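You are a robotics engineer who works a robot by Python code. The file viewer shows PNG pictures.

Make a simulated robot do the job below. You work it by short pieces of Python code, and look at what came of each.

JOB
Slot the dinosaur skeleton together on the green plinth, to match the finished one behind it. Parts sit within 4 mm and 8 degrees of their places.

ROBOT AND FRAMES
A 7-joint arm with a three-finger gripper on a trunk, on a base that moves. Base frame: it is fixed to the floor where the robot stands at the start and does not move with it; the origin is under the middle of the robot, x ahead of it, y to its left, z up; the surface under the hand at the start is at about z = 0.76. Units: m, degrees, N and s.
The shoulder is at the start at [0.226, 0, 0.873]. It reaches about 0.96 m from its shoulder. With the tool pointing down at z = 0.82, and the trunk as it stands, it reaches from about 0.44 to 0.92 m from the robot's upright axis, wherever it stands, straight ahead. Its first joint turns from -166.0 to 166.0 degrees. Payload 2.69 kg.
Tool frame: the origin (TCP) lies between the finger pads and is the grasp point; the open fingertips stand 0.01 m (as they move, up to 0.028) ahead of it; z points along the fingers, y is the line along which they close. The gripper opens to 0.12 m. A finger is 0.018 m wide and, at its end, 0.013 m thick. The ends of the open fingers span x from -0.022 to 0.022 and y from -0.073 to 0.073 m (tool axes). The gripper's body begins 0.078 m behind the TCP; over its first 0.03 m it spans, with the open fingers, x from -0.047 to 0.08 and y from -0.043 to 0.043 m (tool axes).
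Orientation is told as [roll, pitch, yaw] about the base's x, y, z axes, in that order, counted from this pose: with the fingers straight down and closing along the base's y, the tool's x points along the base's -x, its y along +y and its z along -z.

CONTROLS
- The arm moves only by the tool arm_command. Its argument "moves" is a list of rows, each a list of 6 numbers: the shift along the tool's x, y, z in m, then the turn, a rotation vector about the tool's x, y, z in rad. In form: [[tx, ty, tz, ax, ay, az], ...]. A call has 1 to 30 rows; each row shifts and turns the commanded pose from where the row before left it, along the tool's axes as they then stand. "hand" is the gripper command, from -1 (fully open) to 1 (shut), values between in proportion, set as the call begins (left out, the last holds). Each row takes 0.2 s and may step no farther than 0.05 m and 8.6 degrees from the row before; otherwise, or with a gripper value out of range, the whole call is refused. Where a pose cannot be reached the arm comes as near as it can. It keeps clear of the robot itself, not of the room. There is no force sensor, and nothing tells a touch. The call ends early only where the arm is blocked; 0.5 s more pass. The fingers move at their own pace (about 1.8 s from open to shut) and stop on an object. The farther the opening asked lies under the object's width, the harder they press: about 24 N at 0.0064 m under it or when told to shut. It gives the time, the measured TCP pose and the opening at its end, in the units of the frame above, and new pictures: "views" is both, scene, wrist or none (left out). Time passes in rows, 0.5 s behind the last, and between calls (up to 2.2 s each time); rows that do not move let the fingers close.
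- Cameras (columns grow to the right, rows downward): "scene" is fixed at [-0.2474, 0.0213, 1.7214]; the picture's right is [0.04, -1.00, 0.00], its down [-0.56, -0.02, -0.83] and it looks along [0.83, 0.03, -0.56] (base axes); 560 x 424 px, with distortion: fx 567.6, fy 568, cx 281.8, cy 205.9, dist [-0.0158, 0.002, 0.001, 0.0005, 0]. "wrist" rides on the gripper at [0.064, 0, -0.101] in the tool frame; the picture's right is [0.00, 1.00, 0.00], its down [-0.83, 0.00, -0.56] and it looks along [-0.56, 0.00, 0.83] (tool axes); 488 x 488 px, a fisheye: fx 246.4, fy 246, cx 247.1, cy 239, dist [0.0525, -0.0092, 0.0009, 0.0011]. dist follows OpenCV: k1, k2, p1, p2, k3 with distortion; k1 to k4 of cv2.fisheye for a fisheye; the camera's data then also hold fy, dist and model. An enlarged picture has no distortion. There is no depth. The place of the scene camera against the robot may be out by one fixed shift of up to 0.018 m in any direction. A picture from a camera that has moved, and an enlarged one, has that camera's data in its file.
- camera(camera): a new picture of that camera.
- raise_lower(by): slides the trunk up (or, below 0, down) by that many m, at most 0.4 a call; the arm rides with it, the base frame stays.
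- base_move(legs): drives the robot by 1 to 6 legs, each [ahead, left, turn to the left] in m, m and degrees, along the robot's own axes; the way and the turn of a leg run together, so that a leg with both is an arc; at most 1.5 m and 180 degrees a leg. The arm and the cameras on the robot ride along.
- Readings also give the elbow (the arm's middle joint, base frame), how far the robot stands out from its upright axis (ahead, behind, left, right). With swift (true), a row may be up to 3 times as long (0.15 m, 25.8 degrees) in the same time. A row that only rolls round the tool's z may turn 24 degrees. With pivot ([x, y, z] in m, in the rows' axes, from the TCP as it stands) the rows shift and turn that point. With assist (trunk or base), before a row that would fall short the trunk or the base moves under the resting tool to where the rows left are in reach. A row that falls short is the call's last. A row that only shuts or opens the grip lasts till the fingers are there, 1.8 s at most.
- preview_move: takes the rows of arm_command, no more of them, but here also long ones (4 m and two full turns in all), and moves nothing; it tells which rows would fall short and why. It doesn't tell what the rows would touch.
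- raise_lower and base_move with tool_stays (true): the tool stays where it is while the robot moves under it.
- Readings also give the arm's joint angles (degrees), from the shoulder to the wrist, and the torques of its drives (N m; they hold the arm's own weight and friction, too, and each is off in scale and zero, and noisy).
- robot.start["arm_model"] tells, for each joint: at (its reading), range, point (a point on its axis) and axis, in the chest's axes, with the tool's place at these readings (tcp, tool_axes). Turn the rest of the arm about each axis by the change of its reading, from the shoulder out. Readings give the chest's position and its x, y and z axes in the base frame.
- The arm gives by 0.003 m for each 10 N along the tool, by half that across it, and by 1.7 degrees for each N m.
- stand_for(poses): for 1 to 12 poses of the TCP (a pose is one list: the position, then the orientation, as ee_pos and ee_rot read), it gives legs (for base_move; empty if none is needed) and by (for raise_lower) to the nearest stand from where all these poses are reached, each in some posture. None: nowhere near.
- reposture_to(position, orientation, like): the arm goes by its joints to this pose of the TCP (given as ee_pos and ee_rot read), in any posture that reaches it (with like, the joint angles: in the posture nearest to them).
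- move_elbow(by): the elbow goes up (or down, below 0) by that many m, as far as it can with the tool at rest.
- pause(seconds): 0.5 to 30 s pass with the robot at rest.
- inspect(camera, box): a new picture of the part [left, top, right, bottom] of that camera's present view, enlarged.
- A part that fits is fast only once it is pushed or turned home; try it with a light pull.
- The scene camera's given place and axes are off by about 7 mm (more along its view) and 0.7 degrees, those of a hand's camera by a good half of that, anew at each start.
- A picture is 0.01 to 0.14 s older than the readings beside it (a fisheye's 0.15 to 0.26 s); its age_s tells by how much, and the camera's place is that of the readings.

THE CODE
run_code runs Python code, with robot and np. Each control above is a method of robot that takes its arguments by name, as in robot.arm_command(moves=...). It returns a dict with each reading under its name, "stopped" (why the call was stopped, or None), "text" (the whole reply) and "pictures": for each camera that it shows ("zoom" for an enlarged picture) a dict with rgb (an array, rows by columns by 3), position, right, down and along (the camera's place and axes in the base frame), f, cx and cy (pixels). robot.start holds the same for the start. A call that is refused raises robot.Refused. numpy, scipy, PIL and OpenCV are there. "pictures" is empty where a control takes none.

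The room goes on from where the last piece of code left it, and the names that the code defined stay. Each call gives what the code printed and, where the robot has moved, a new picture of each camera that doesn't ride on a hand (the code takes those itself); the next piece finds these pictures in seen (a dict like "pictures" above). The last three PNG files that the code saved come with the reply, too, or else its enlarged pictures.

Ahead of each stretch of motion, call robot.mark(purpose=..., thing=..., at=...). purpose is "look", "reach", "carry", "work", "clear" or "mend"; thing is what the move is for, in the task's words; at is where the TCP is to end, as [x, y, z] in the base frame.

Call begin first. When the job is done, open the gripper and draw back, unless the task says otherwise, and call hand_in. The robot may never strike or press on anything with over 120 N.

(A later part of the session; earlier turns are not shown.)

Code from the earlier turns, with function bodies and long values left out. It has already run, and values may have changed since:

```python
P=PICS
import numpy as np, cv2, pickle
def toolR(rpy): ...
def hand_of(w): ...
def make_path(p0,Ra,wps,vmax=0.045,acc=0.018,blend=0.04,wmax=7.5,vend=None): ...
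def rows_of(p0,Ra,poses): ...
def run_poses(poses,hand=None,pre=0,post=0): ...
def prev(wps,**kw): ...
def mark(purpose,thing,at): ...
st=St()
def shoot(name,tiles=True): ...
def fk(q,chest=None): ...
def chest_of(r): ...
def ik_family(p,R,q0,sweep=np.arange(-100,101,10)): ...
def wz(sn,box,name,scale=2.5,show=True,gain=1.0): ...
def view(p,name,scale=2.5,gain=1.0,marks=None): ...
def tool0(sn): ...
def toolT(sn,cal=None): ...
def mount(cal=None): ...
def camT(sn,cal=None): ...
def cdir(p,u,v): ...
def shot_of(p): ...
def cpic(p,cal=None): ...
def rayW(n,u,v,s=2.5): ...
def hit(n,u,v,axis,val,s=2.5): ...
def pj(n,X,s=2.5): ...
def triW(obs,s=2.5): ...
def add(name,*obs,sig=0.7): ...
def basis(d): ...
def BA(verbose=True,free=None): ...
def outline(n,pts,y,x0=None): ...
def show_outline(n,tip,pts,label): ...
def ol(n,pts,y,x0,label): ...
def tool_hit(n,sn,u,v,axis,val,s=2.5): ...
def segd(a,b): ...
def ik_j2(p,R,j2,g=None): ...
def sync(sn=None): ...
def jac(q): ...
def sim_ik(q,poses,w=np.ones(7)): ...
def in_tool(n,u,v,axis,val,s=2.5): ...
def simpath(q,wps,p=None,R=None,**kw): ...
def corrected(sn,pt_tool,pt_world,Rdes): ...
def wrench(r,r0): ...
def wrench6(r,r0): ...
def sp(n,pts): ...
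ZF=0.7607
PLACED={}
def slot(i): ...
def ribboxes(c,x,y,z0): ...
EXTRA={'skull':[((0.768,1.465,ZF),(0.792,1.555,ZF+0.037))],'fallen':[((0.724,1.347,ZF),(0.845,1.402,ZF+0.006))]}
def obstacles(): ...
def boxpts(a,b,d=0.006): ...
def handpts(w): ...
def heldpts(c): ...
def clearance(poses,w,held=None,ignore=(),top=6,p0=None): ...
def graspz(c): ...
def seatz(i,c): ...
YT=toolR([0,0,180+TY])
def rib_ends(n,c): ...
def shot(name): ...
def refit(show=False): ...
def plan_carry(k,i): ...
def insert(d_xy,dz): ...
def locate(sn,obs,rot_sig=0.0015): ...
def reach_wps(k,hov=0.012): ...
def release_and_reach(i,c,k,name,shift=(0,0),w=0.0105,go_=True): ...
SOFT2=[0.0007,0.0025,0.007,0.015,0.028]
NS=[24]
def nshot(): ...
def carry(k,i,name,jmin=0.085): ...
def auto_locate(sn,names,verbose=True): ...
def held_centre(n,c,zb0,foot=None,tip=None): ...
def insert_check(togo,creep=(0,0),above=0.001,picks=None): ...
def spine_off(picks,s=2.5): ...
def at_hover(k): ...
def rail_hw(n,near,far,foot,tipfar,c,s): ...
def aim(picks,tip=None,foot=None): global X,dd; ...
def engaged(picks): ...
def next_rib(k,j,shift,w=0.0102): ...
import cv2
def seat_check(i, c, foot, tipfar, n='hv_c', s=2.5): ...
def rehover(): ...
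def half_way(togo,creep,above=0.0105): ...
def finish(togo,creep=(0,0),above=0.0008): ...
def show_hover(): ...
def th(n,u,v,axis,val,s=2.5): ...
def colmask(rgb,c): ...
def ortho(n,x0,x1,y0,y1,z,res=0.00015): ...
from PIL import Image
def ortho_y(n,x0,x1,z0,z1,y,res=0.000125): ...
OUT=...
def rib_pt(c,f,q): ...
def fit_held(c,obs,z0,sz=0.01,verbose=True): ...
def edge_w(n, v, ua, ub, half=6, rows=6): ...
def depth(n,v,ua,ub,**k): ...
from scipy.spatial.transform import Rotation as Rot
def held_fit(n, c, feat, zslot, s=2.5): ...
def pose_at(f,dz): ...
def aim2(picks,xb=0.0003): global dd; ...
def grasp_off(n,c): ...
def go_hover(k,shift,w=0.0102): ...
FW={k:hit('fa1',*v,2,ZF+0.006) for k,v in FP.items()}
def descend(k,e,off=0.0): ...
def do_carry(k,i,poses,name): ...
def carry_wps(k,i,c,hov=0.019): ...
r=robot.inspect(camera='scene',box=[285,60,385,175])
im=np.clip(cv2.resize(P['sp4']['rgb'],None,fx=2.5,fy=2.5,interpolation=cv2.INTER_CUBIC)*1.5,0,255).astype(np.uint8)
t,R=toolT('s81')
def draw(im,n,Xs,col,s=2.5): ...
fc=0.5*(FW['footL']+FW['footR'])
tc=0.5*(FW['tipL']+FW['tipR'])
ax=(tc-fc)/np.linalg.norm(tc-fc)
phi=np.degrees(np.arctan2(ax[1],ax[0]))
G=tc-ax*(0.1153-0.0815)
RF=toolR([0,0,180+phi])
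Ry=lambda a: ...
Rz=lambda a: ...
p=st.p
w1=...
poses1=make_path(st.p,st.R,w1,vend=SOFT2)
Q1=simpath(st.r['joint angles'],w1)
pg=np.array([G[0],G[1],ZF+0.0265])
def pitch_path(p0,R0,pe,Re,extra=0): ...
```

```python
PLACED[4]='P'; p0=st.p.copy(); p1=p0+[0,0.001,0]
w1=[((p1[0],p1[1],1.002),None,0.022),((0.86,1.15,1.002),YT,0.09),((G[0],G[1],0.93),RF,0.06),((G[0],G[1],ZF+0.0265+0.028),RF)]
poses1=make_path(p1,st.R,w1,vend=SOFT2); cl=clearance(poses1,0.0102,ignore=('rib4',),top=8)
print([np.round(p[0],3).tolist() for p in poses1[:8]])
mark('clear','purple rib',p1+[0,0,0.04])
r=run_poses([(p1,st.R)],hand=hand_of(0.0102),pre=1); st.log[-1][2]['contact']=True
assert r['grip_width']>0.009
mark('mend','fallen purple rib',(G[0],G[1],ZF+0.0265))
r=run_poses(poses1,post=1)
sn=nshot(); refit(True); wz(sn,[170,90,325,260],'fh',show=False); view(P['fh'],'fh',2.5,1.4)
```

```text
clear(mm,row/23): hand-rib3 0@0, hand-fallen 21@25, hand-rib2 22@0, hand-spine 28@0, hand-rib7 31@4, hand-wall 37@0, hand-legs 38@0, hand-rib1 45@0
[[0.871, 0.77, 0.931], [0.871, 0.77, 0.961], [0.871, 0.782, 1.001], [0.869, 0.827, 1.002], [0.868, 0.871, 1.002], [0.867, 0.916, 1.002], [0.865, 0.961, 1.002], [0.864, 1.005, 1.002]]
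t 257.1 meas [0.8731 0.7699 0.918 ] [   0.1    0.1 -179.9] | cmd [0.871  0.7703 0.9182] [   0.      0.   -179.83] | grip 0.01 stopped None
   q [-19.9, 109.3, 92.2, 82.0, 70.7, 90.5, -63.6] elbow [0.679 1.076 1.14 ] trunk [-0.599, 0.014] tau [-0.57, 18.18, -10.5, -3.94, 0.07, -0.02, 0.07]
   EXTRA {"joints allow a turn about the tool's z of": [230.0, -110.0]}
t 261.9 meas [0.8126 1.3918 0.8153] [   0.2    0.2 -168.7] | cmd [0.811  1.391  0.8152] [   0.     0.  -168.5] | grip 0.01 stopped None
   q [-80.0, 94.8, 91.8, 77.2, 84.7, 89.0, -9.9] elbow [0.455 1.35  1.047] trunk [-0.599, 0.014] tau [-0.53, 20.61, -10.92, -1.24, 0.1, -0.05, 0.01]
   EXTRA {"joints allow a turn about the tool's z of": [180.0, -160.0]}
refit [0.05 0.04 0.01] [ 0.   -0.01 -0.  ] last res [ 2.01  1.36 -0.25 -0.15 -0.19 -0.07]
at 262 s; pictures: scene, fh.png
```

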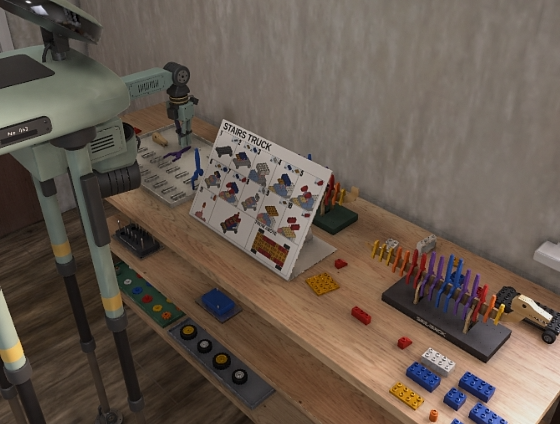

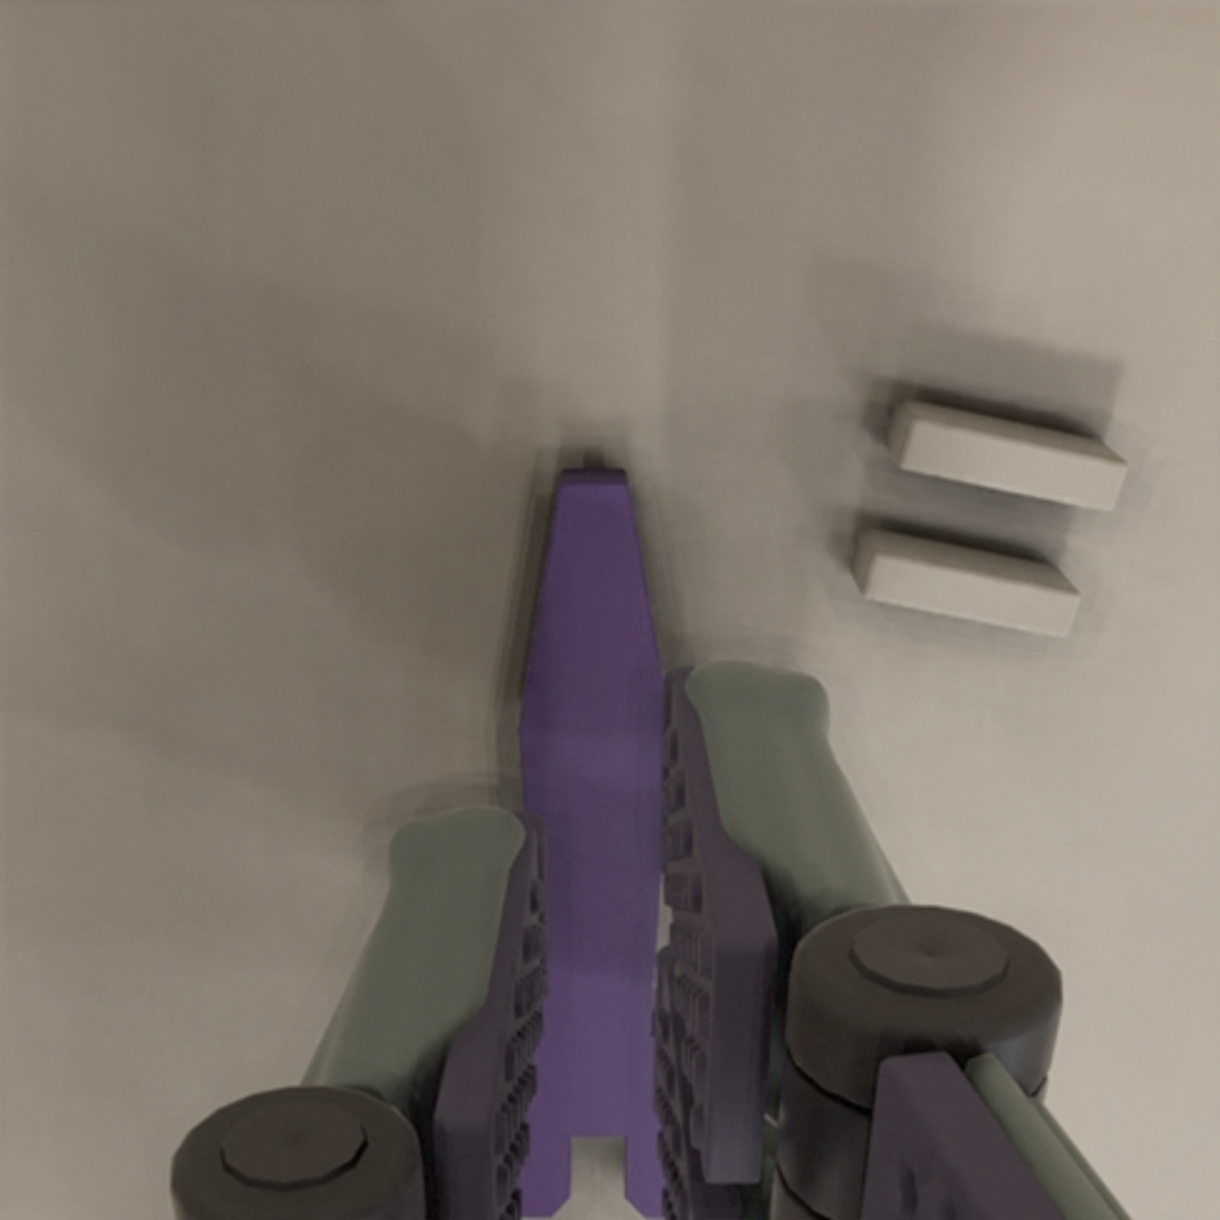

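```python
sn='s%d'%NS[0]; t,R=toolT(sn); print(t,st.p)
Lts=np.linalg.norm(0.5*(FW['tipL']+FW['tipR'])-0.5*(FW['slotL']+FW['slotR'])); print('tip-slot',Lts)
for z in (0.047,0.0486,0.050):
    a=th('fh',594.5,486,2,z); b=th('fh',597.5,1137,2,z); print(z,(a*1000).round(2),(b*1000).round(2),np.linalg.norm(a-b).round(5))
z=0.0486
print('block',[(th('fh',*p_,2,z-0.004)*1000).round(1) for p_ in [(866,599),(1067,637)]],'bottom',(th('fh',852,570,2,z+0.006)*1000).round(1))
print('wide',(th('fh',520,715,2,z)*1000).round(1))
for x in (0.005,0.007,0.009): print('left tip',x,(th('fh',490,807,0,x)*1000).round(1),'right tip',(th('fh',730,660,0,x+0.013)*1000).round(1))
for z in (0.026,0.028): print(z,(th('fh',490,807,2,z)*1000).round(1),(th('fh',730,660,2,z)*1000).round(1),(th('fh',530,814,2,z)*1000).round(1),(th('fh',680,668,2,z)*1000).round(1))
```

```text
[0.813  1.3924 0.815 ] [0.811  1.391  0.8152]
tip-slot 0.07174938733218308
0.047 [31.52 -0.76 47.  ] [-39.8   -0.73  47.  ] 0.07133
0.0486 [31.16 -0.78 48.6 ] [-40.95  -0.75  48.6 ] 0.07212
0.05 [30.85 -0.8  50.  ] [-41.96  -0.76  50.  ] 0.07281
block [array([22.3, 23.9, 44.6]), array([18.8, 42.8, 44.6])] bottom [22.1 24.  54.6]
wide [ 9.8 -8.2 48.6]
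left tip 0.005 [  5.  -10.5  37.4] right tip [18.  11.5 40.3]
left tip 0.007 [  7.  -10.1  32.8] right tip [20.  11.  34.3]
left tip 0.009 [ 9.  -9.8 28.2] right tip [22.  10.6 28.3]
0.026 [10.  -9.6 26. ] [22.8 10.4 26. ] [ 9.3 -6.2 26. ] [22.1  6.4 26. ]
0.028 [ 9.1 -9.7 28. ] [22.1 10.5 28. ] [ 8.4 -6.3 28. ] [21.4  6.4 28. ]
at 262 s; pictures: none, as the robot has not moved
```

```python
p=st.p+st.R@np.array([-0.0016,-0.0012,0]); zf=st.p[2]-0.0254-0.0005
zs=[0.001,0.004,0.009,0.015,0.020,0.0235,0.0253,0.0259]
r0=st.r; r=run_poses([(np.array([p[0],p[1],st.p[2]-z]),st.R) for z in zs],hand=hand_of(0.025),post=1); print('force',wrench(r,r0).round(1))
sn=nshot(); wz(sn,[165,120,330,300],'fg',show=False); view(P['fg'],'fg',2.5,1.5)
```

```text
t 263.8 meas [0.8109 1.3919 0.792 ] [   0.1    0.2 -168.7] | cmd [0.8092 1.3919 0.7893] [  -0.      0.01 -168.5 ] | grip 0.0247 stopped None
   q [-80.3, 93.2, 93.3, 77.6, 86.1, 87.3, -10.0] elbow [0.452 1.349 1.041] trunk [-0.599, 0.014] tau [-0.4, 17.68, -8.42, -1.58, 0.04, 0.04, 0.09]
   EXTRA {"joints allow a turn about the tool's z of": [180.0, -160.0]}
force [-0.5 -0.6  6.6]
at 264 s; pictures: scene, fg.png
```

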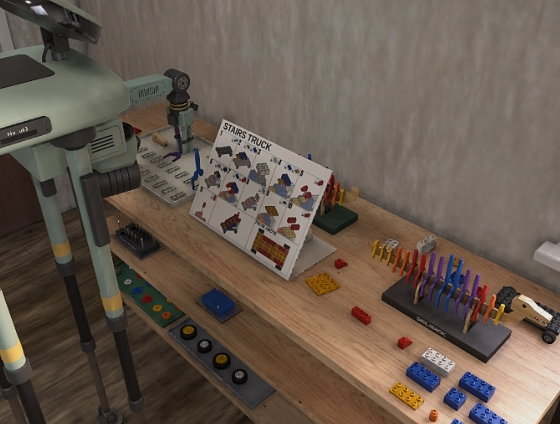

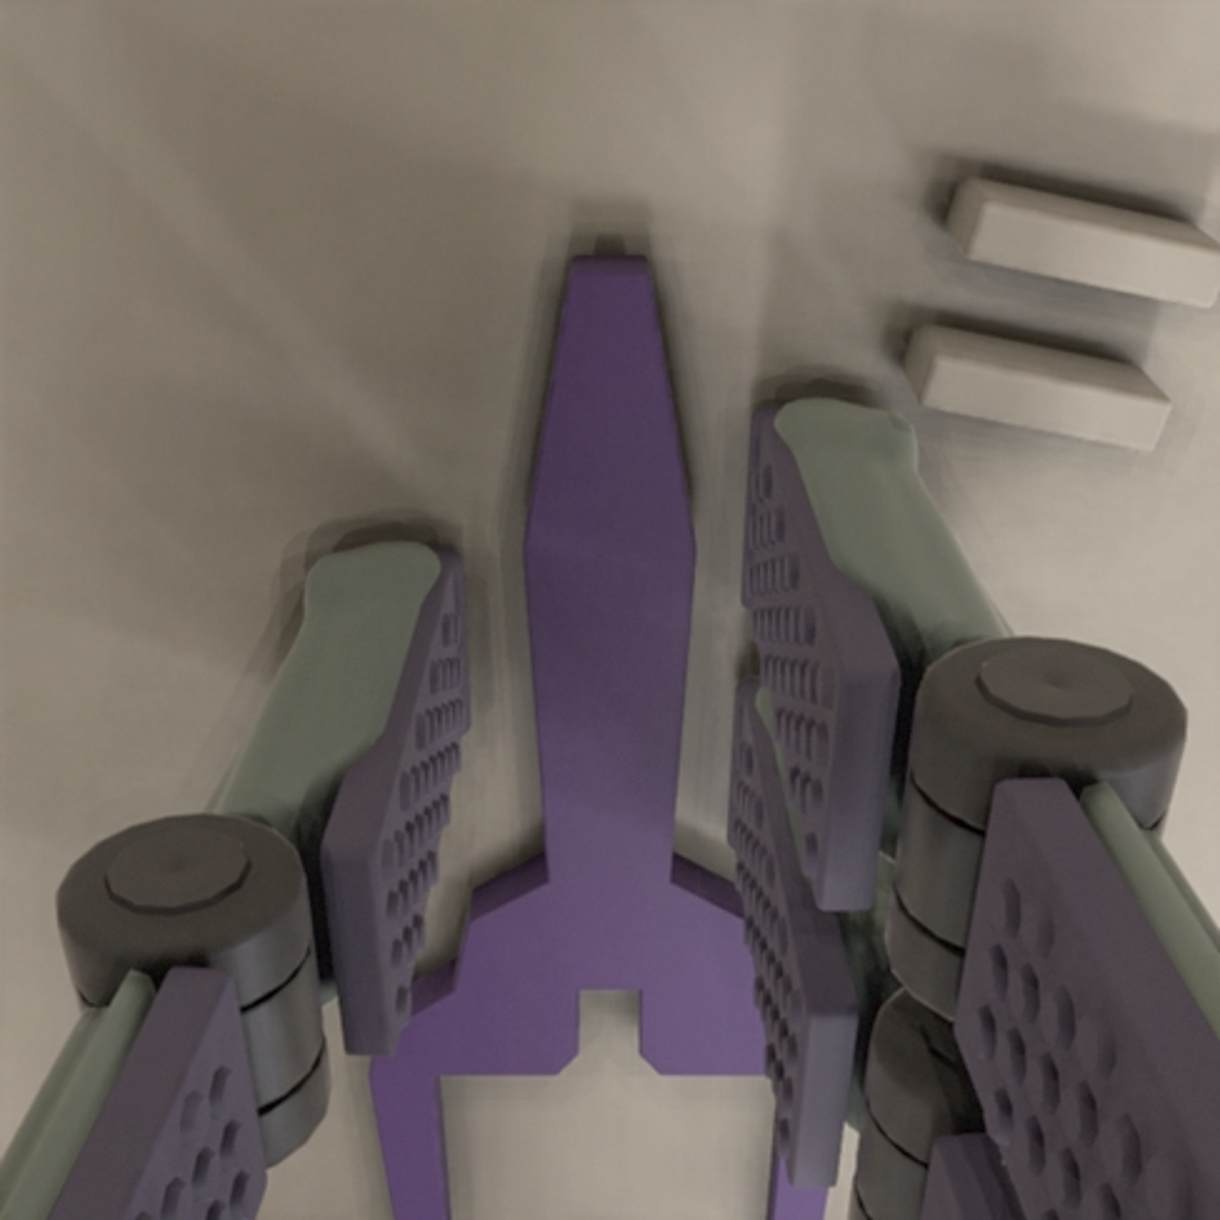

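```python
for z in (0.021,0.022,0.023,0.024,0.025):
    a=th('fg',609,272,2,z); b=th('fg',609,990,2,z); w_=th('fg',694,548,2,z)-th('fg',524,548,2,z); print(z,(a*1000).round(2),(b*1000).round(2),np.linalg.norm(a-b).round(5),w_[1].round(5))
print(toolT('s%d'%NS[0])[0])
for z in (0.026,0.028): print(z,(th('fg',400,542,2,z)*1000).round(1),(th('fg',820,398,2,z)*1000).round(1))
sn='s%d'%NS[0]; wz(sn,[255,150,315,210],'fg2',show=False); view(P['fg2'],'fg2',2,1.5); wz(sn,[185,175,245,235],'fg3',show=False); view(P['fg3'],'fg3',2,1.5)
r_=robot.inspect(camera='scene',box=[165,125,205,165]); P['sp5']=r_['pictures']['zoom']; view(P['sp5'],'sp5',2,1.4)
```

```text
0.021 [34.35  0.58 21.  ] [-35.51   0.64  21.  ] 0.06986 0.01412
0.022 [34.1   0.58 22.  ] [-36.35   0.63  22.  ] 0.07045 0.01424
0.023 [33.85  0.57 23.  ] [-37.19   0.63  23.  ] 0.07104 0.01436
0.024 [33.6   0.57 24.  ] [-38.03   0.63  24.  ] 0.07163 0.01448
0.025 [33.35  0.57 25.  ] [-38.87   0.63  25.  ] 0.07222 0.0146
[0.8118 1.3923 0.792 ]
0.026 [ 10.5 -17.5  26. ] [23.1 17.8 26. ]
0.028 [  9.6 -17.8  28. ] [22.5 18.1 28. ]
at 264 s; pictures: fg2.png, fg3.png, sp5.png
```

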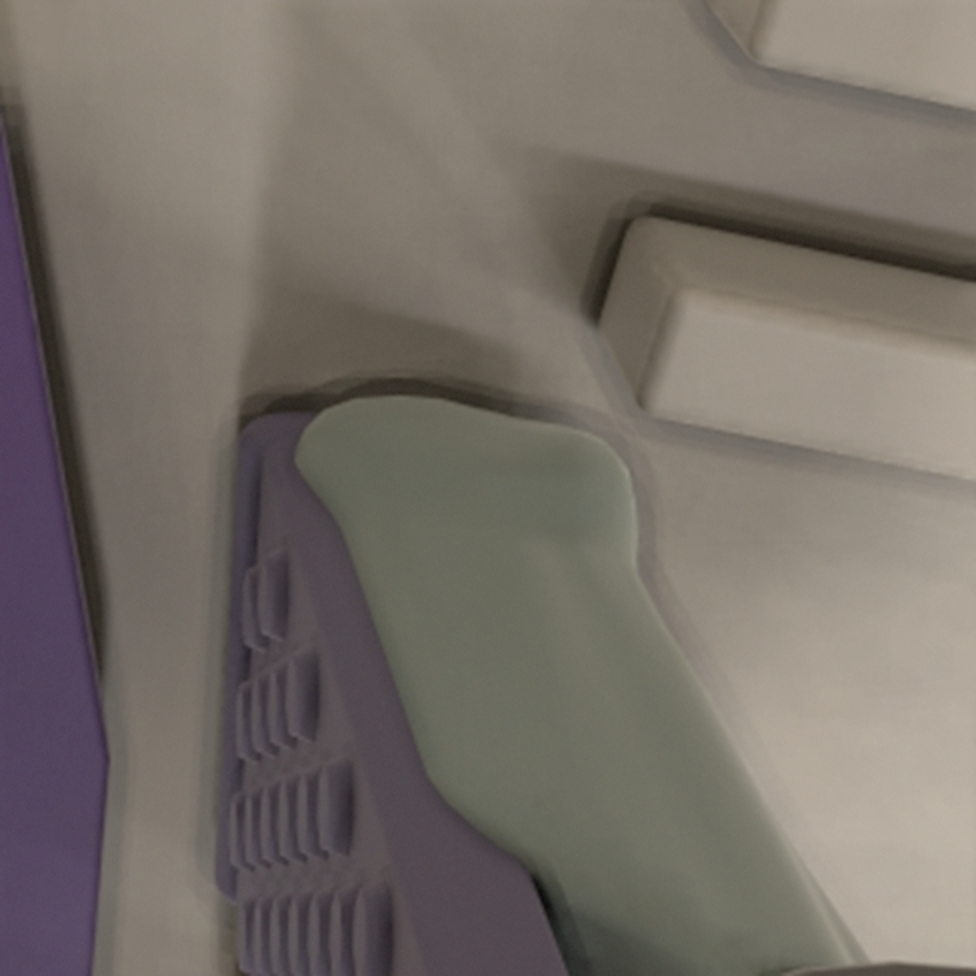

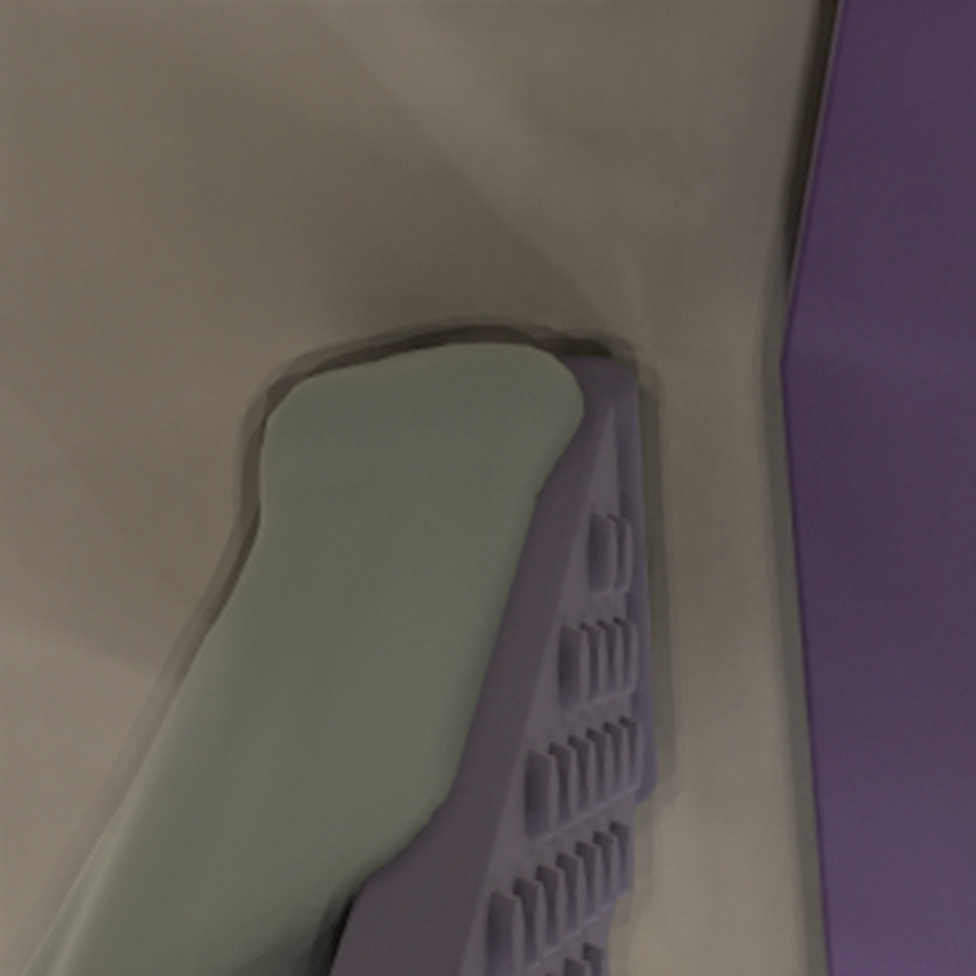

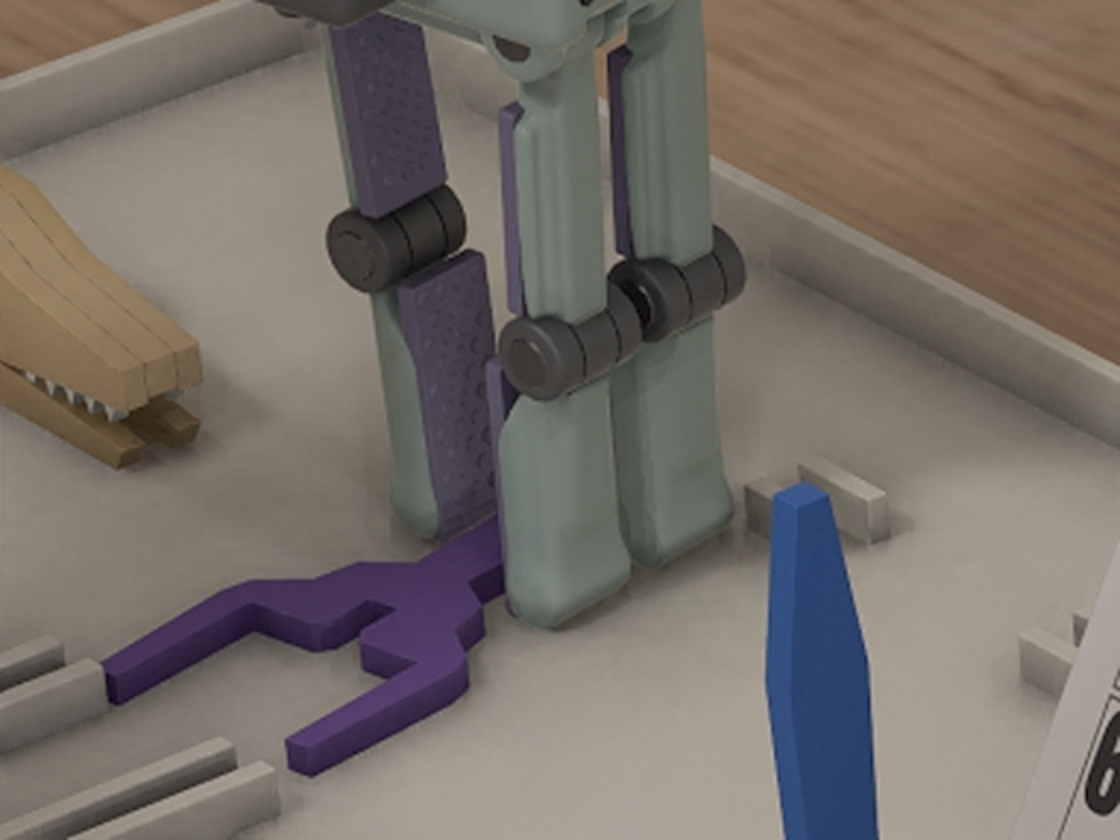

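```python
st.log[-1][2]['contact']=True
r=run_poses([(st.p+[0,0,0.001],st.R)],hand=1.0,post=2); st.log[-1][2]['contact']=True; print('force',wrench(r,r0).round(1))
sn=nshot(); wz(sn,[165,120,330,300],'fg',show=False); view(P['fg'],'fg',2.5,1.5)
```

```text
t 265.2 meas [0.8103 1.3928 0.7916] [   0.1    0.1 -168.6] | cmd [0.8092 1.3919 0.7903] [  -0.      0.01 -168.5 ] | grip 0.0147 stopped None
   q [-80.2, 93.2, 93.4, 77.6, 86.1, 87.3, -10.1] elbow [0.452 1.349 1.041] trunk [-0.599, 0.014] tau [-0.14, 18.59, -9.53, -0.79, 0.04, 0.04, 0.06]
   EXTRA {"joints allow a turn about the tool's z of": [180.0, -160.0]}
force [0.1 0.8 3.8]
at 265 s; pictures: scene, fg.png
```

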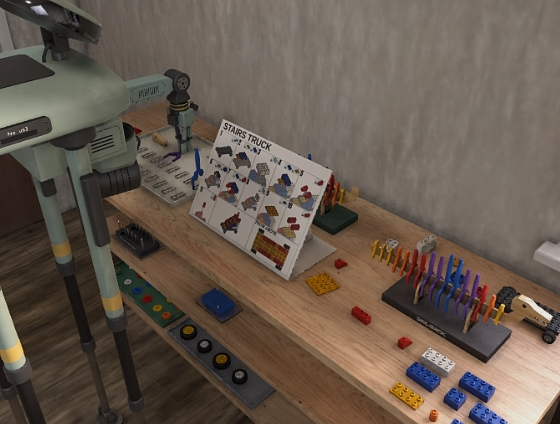

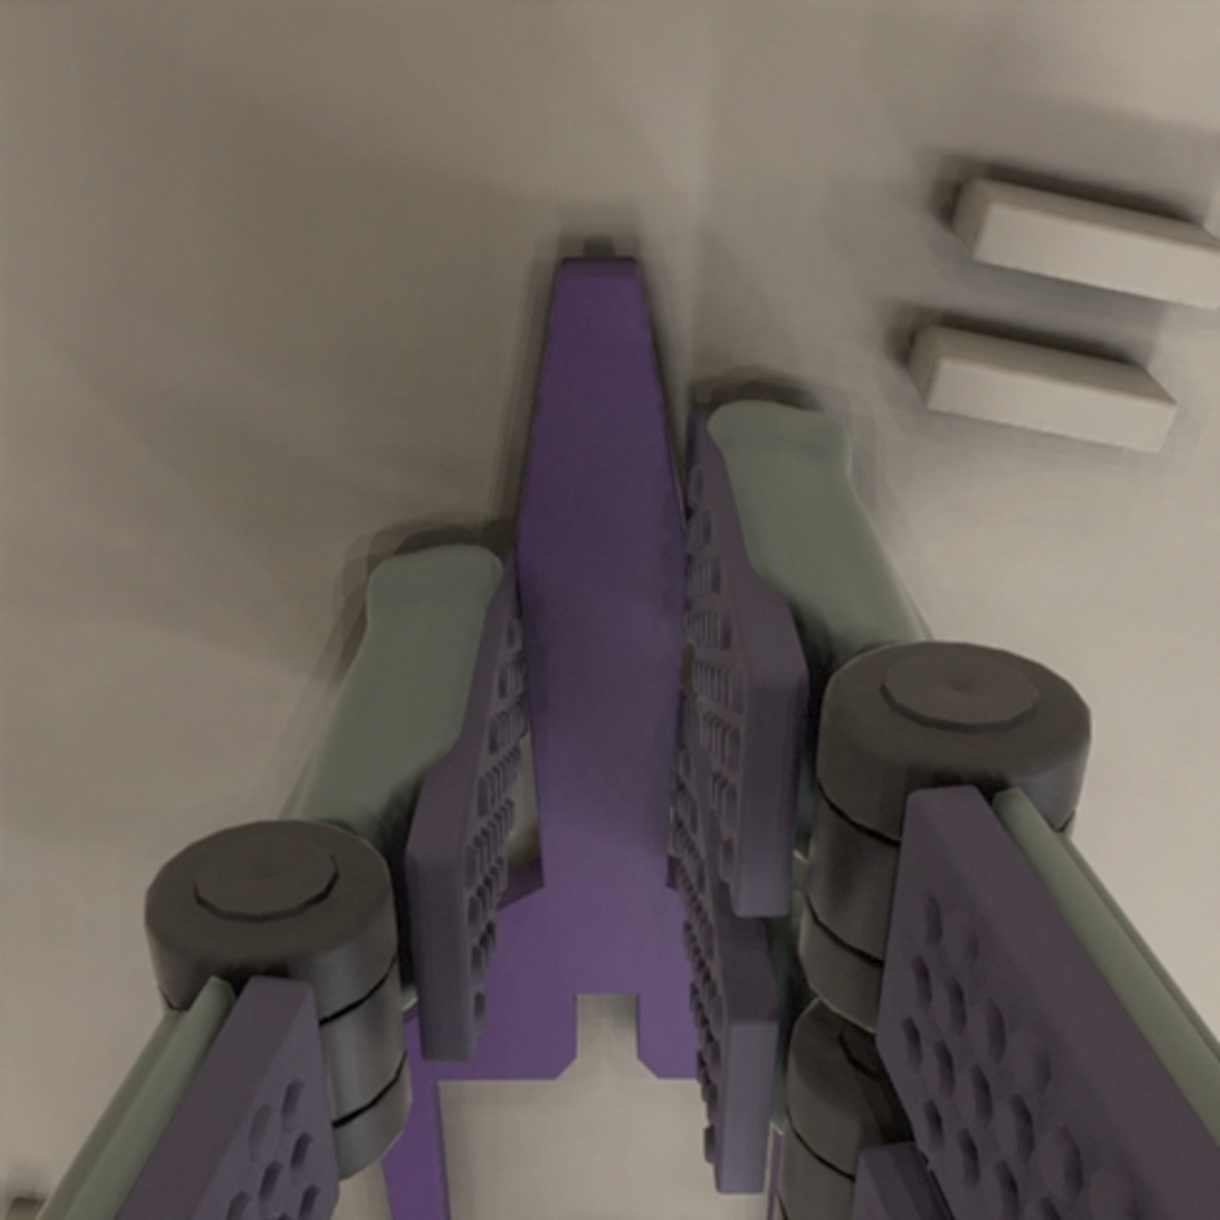

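```python
P['fg0']=P['fg']
def pitch_path(p0,R0,pe,Re,top=0.045):
    rv_=Rot.from_matrix(R0.T@Re).as_rotvec(); n=int(np.ceil(np.degrees(np.linalg.norm(rv_))/7.0))+3; out=[(p0+[0,0,0.003],R0),(p0+[0,0,0.012],R0)]
    wts=np.ones(n); wts[0]=0.35; wts[1]=0.75; wts[-1]=0.15; wts[-2]=0.45; wts[-3]=0.8; fs=np.cumsum(wts)/wts.sum()
    body=np.array([[-0.0815,-0.025,0.03],[-0.0815,0.025,0.03],[0.034,0,0.03],[-0.022,0.02,0.03],[-0.022,-0.02,0.03]])
    for f in fs:
        Rk=R0@Rot.from_rotvec(rv_*f).as_matrix(); z=ZF-(body@Rk.T)[:,2].min()+np.interp(f,[0,0.25,1],[0.020,0.04,top])
        out.append((np.array([*(p0[:2]*(1-f)+pe[:2]*f),z]),Rk))
    return out
RU=toolR([0,0,180-45])@Ry(90); pe=np.array([0.775,1.345,0]); pp=pitch_path(st.p,st.R,pe,RU); print(len(pp),[np.round(p[0],3).tolist() for p in pp[::3]])
Q=np.array(sim_ik(st.r['joint angles'],pp)); print(Q[-1].round(0),np.round(fk(Q[-1])[2],3)[3:])
rows=rows_of(pp) if rows_of.__code__.co_argcount==1 else None
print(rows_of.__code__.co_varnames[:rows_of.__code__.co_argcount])
if rows is not None: print(robot.preview_move(moves=rows)['text'])
```

```text
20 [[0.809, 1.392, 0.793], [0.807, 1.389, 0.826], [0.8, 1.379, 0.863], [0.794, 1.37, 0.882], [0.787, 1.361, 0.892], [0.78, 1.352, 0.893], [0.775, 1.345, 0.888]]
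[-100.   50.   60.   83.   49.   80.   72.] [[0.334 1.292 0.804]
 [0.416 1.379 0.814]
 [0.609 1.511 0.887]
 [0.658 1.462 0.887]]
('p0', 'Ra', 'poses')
at 265 s; pictures: none, as the robot has not moved
```

```python
rows=rows_of(st.p,st.R,pp); pv=robot.preview_move(moves=np.array(rows).tolist()); print(pv['text'])
```

```text
every row is in reach
at 265 s; pictures: scene
```

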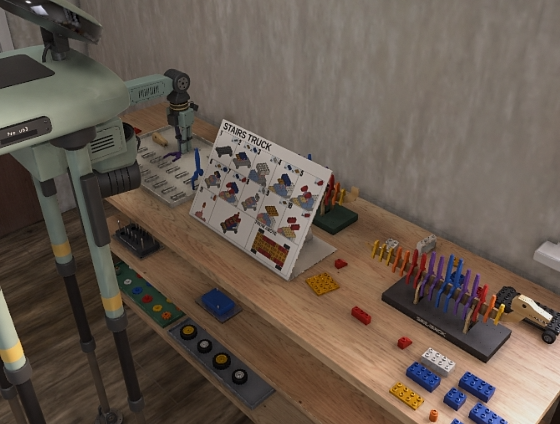

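```python
mark('mend','fallen purple rib',(pe[0],pe[1],ZF+0.0815))
r=run_poses(pp,post=1); del EXTRA['fallen']
sn=nshot(); wz(sn,[165,120,330,300],'fg',show=False); view(P['fg'],'fg',2.5,1.5); wz(sn,[170,200,325,380],'fu',show=False); view(P['fu'],'fu',2.5,1.5)
r_=robot.inspect(camera='scene',box=[130,100,230,190]); P['sp5']=r_['pictures']['zoom']; view(P['sp5'],'sp5',2,1.4)
```

```text
<string>:55: UserWarning: Gimbal lock detected. Setting third angle to zero since it is not possible to uniquely determine all angles.
t 269.5 meas [0.7759 1.3454 0.8873] [ 103.4   89.8 -121.5] | cmd [0.775  1.345  0.8872] [-135.   90.    0.] | grip 0.0147 stopped None
   q [-99.7, 49.6, 59.0, 82.5, 49.8, 80.3, 71.8] elbow [0.337 1.289 0.801] trunk [-0.599, 0.014] tau [-0.52, 16.61, -8.19, 5.72, -1.6, -0.47, -0.02]
   EXTRA {"joints allow a turn about the tool's z of": [100.0, -300.0]}
at 270 s; pictures: scene, fg.png, fu.png, sp5.png
```

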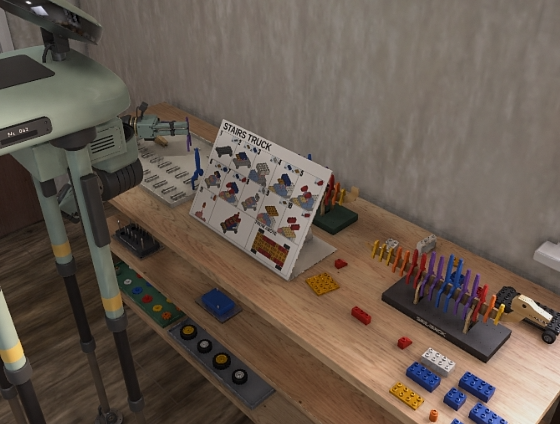

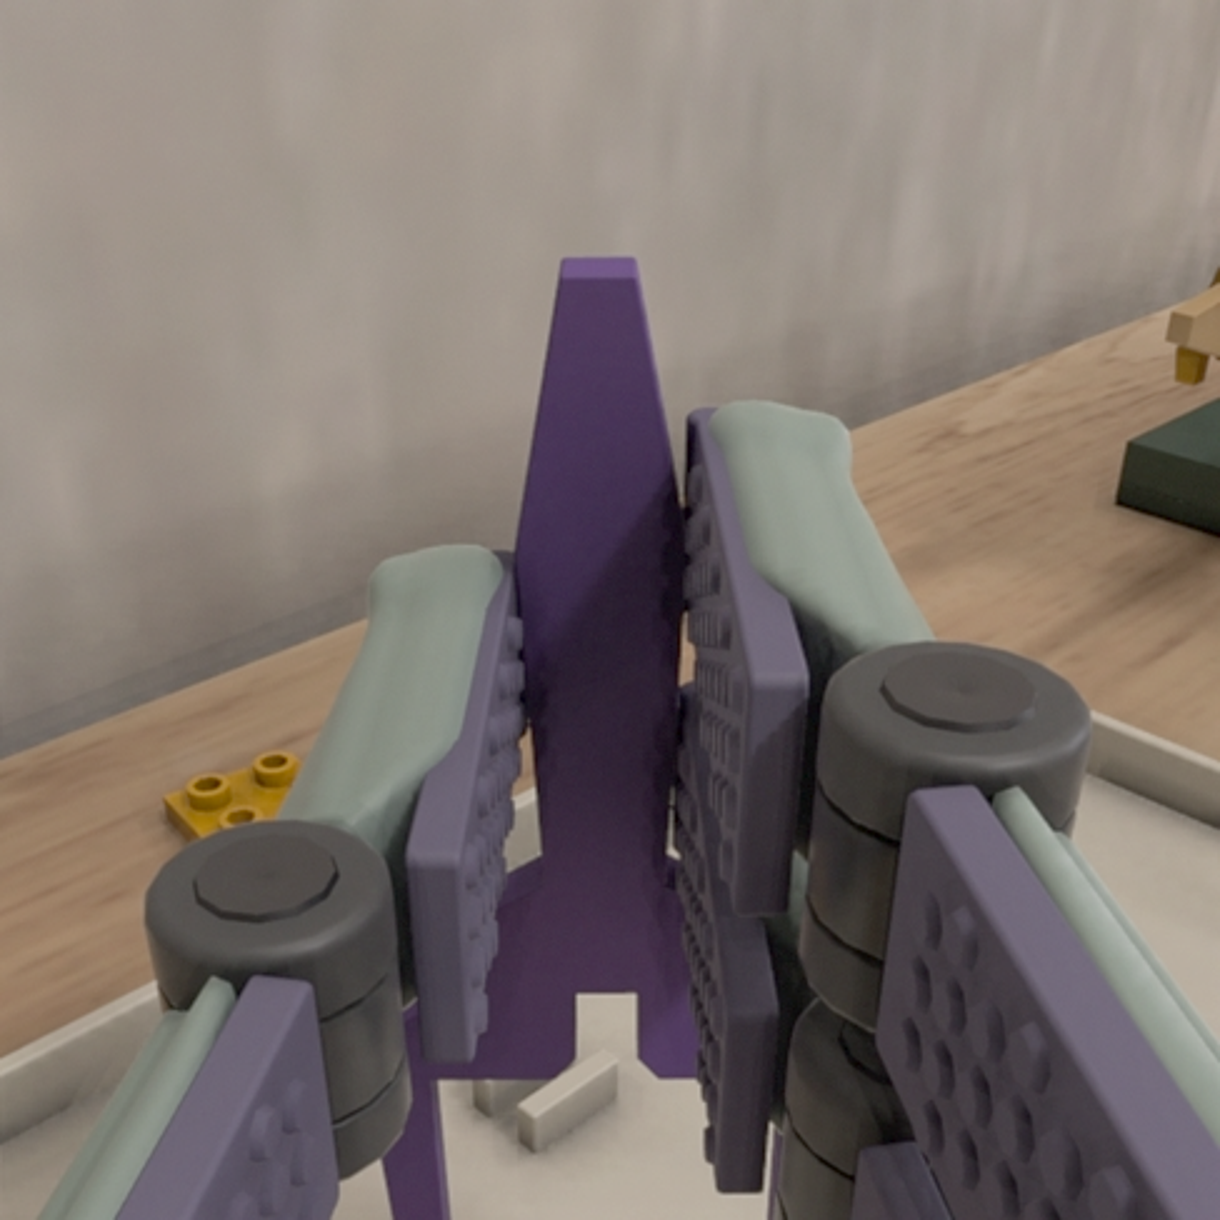

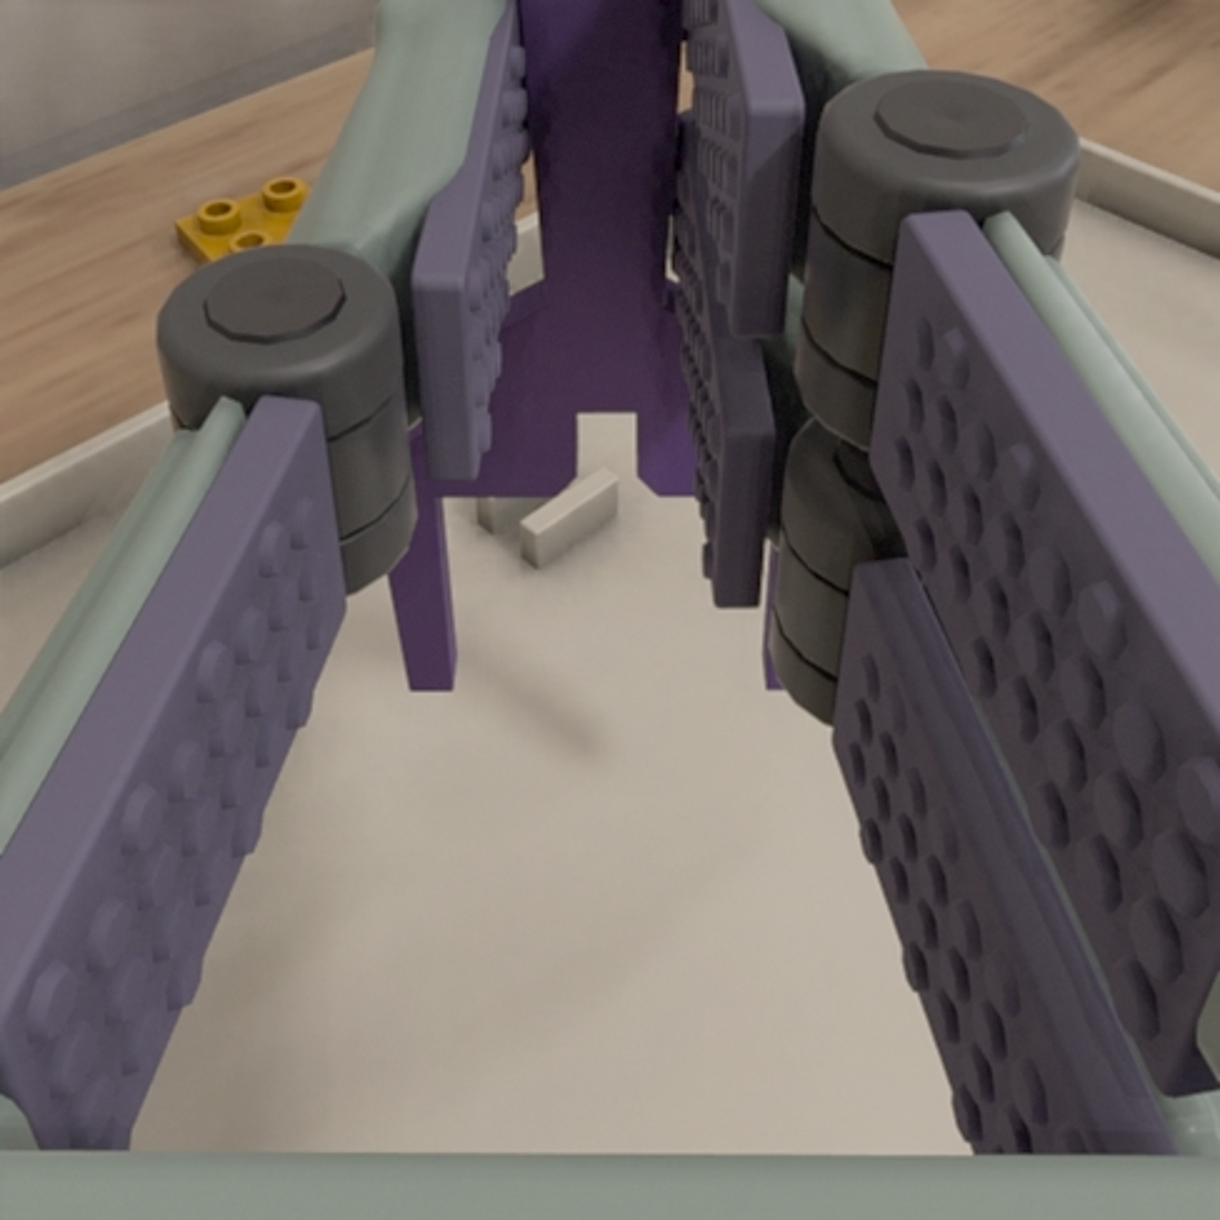

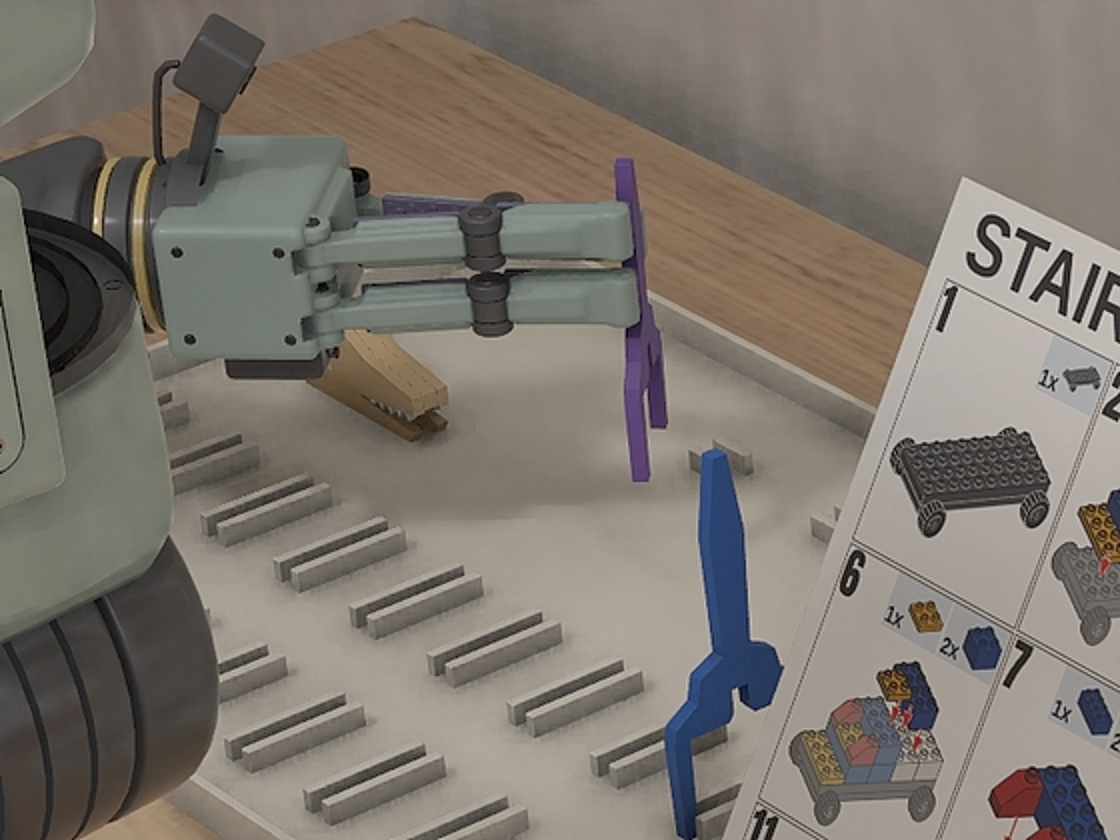

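```python
sn='s%d'%NS[0]; t,R=toolT(sn); print(t,R.round(4),'cmd',st.R.round(4))
zt=0.0237
tip=th('fg',599,276,2,zt); sl=th('fg',606,994,2,zt); fL=th('fu',431,690,2,zt); fRi=th('fu',768,689,2,zt); fLi=th('fu',453,690,2,zt)
print('tip',(tip*1000).round(2),'slot',(sl*1000).round(2),'footL',(fL*1000).round(2),'inner',(fLi*1000).round(2),(fRi*1000).round(2))
fcn=0.5*(fLi+fRi); a=R@(tip-fcn); print('axis in world',(a/np.linalg.norm(a)).round(4),np.linalg.norm(a))
im=np.clip(cv2.resize(P['sp5']['rgb'],None,fx=2,fy=2,interpolation=cv2.INTER_CUBIC)*1.4,0,255).astype(np.uint8)
r_=robot.inspect(camera='scene',box=[178,112,202,156]); P['sp6']=r_['pictures']['zoom']
im=np.clip(cv2.resize(P['sp6']['rgb'],None,fx=2.5,fy=2.5,interpolation=cv2.INTER_CUBIC)*1.4,0,255).astype(np.uint8)
for zz in (zt,zt+0.006):
    draw(im,'sp6',[t+R@np.array([tip[0]-0.1153+b/1000,tip[1]+(fcn[1]-tip[1])*(1-b/115.3)+a_/1000,zz]) for a_,b in [OUT['P'][k] for k in ['foot','knee2','knee','notch','sh','neck','wide','tipn']]],(255,255,0))
Image.fromarray(im).save('plumb.png')
pd=[(st.p+[0,0,-z],st.R) for z in (0.015,0.03,0.045)]; Q=np.array(sim_ik(st.r['joint angles'],pd)); print(Q[-1].round(0),np.round(fk(Q[-1])[2],3)[3:])
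```

```text
[0.7767 1.3458 0.8876] [[ 0.0044 -0.7055  0.7087]
 [ 0.0045 -0.7086 -0.7056]
 [ 1.      0.0063  0.    ]] cmd [[ 0.     -0.7071  0.7071]
 [-0.     -0.7071 -0.7071]
 [ 1.      0.     -0.    ]]
tip [33.38 -0.2  23.7 ] slot [-38.31   0.32  23.7 ] footL [-82.13 -21.07  23.7 ] inner [-82.11 -18.39  23.7 ] [-81.75  19.94  23.7 ]
axis in world [0.0103 0.0104 0.9999] 0.11531685721312218
[-100.   47.   61.   79.   51.   82.   77.] [[0.337 1.279 0.788]
 [0.418 1.368 0.787]
 [0.609 1.511 0.842]
 [0.658 1.462 0.842]]
at 270 s; pictures: plumb.png
```

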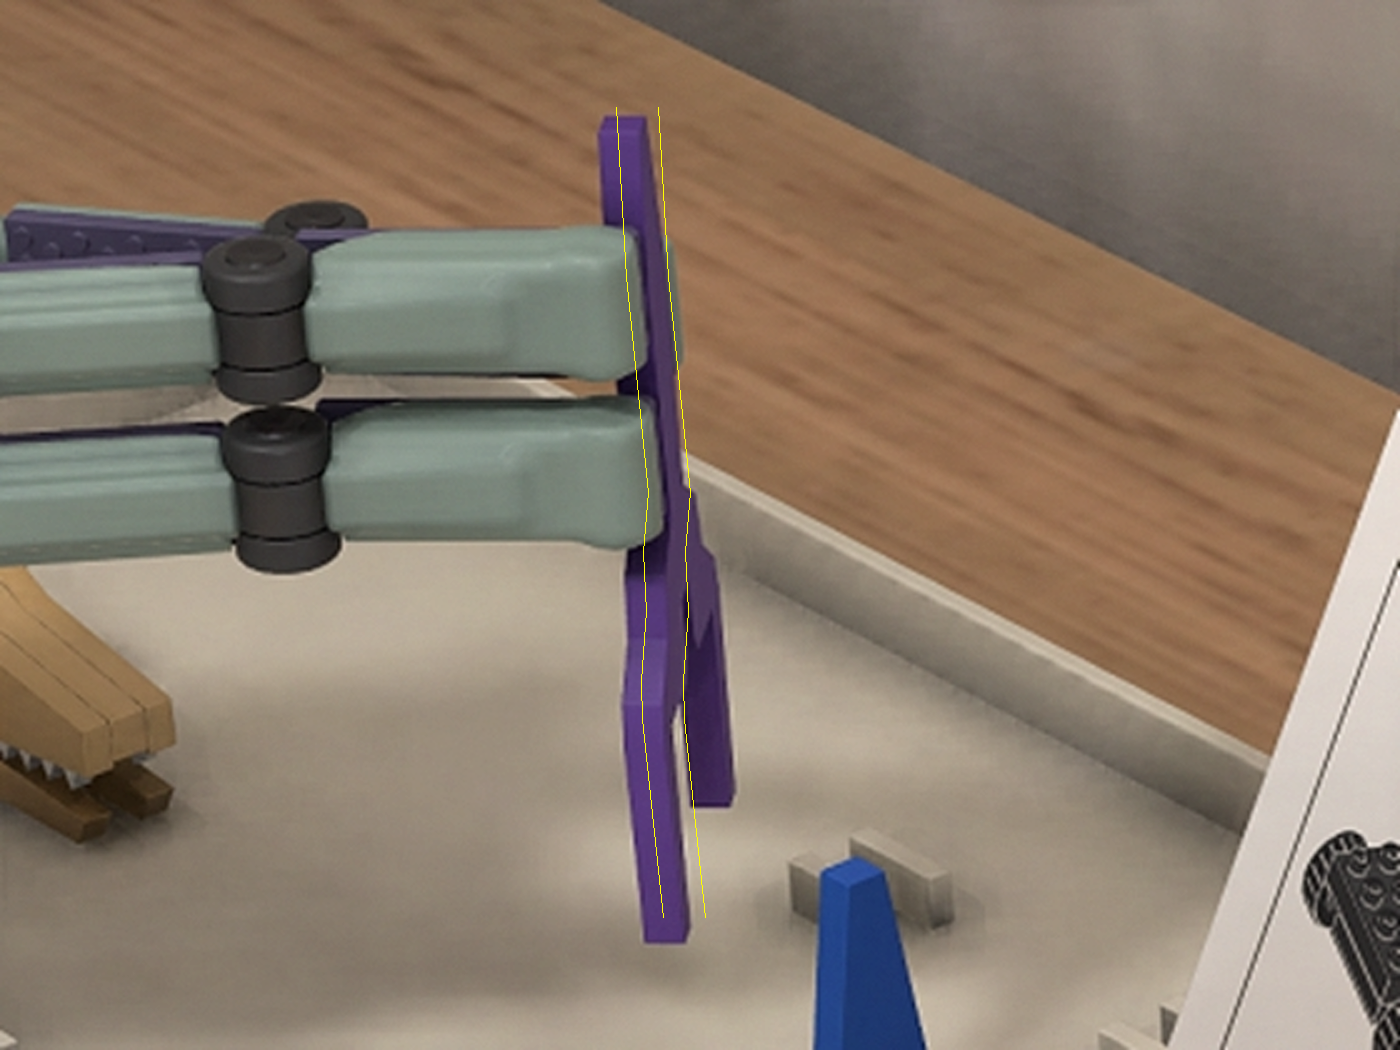

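```python
R2=Rot.from_rotvec(np.cross(a/np.linalg.norm(a),[0,0,1])*0.85).as_matrix()@st.R
zs=[0.885,0.879,0.870,0.861,0.854,0.8495,0.847,0.8457,0.8452]
r0=st.r; r=run_poses([(np.array([st.p[0],st.p[1],z]),R2) for z in zs],post=1); print('force',wrench(r,r0).round(1))
sn=nshot(); wz(sn,[185,250,310,340],'fu',show=False); view(P['fu'],'fu',2.5,1.3)
r_=robot.inspect(camera='scene',box=[178,122,202,166]); P['sp6']=r_['pictures']['zoom']
t,R=toolT(sn); a=R@(tip-fcn); print(t,'axis in world',(a/np.linalg.norm(a)).round(4))
im=np.clip(cv2.resize(P['sp6']['rgb'],None,fx=2.5,fy=2.5,interpolation=cv2.INTER_CUBIC)*1.4,0,255).astype(np.uint8)
for zz in (zt,zt+0.006):
    draw(im,'sp6',[t+R@np.array([tip[0]-0.1153+b/1000,tip[1]+(fcn[1]-tip[1])*(1-b/115.3)+a_/1000,zz]) for a_,b in [OUT['P'][k] for k in ['foot','knee2','knee','notch','sh','neck','wide','tipn']]],(255,255,0))
Image.fromarray(im).save('plumb.png')
```

```text
t 271.6 meas [0.7759 1.3452 0.8456] [-99.8  89.3  35.5] | cmd [0.775  1.345  0.8452] [-89.8   89.29  45.2 ] | grip 0.0147 stopped None
   q [-99.6, 46.7, 59.8, 79.5, 51.5, 82.1, 77.1] elbow [0.34  1.277 0.786] trunk [-0.599, 0.014] tau [-0.06, 15.99, -6.68, 5.77, -0.91, -0.14, -0.03]
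   EXTRA {"joints allow a turn about the tool's z of": [100.0, -310.0]}
force [0.2 1.6 2.3]
[0.776  1.3461 0.8461] axis in world [-0.0023 -0.0009  1.    ]
at 272 s; pictures: scene, fu.png, plumb.png
```

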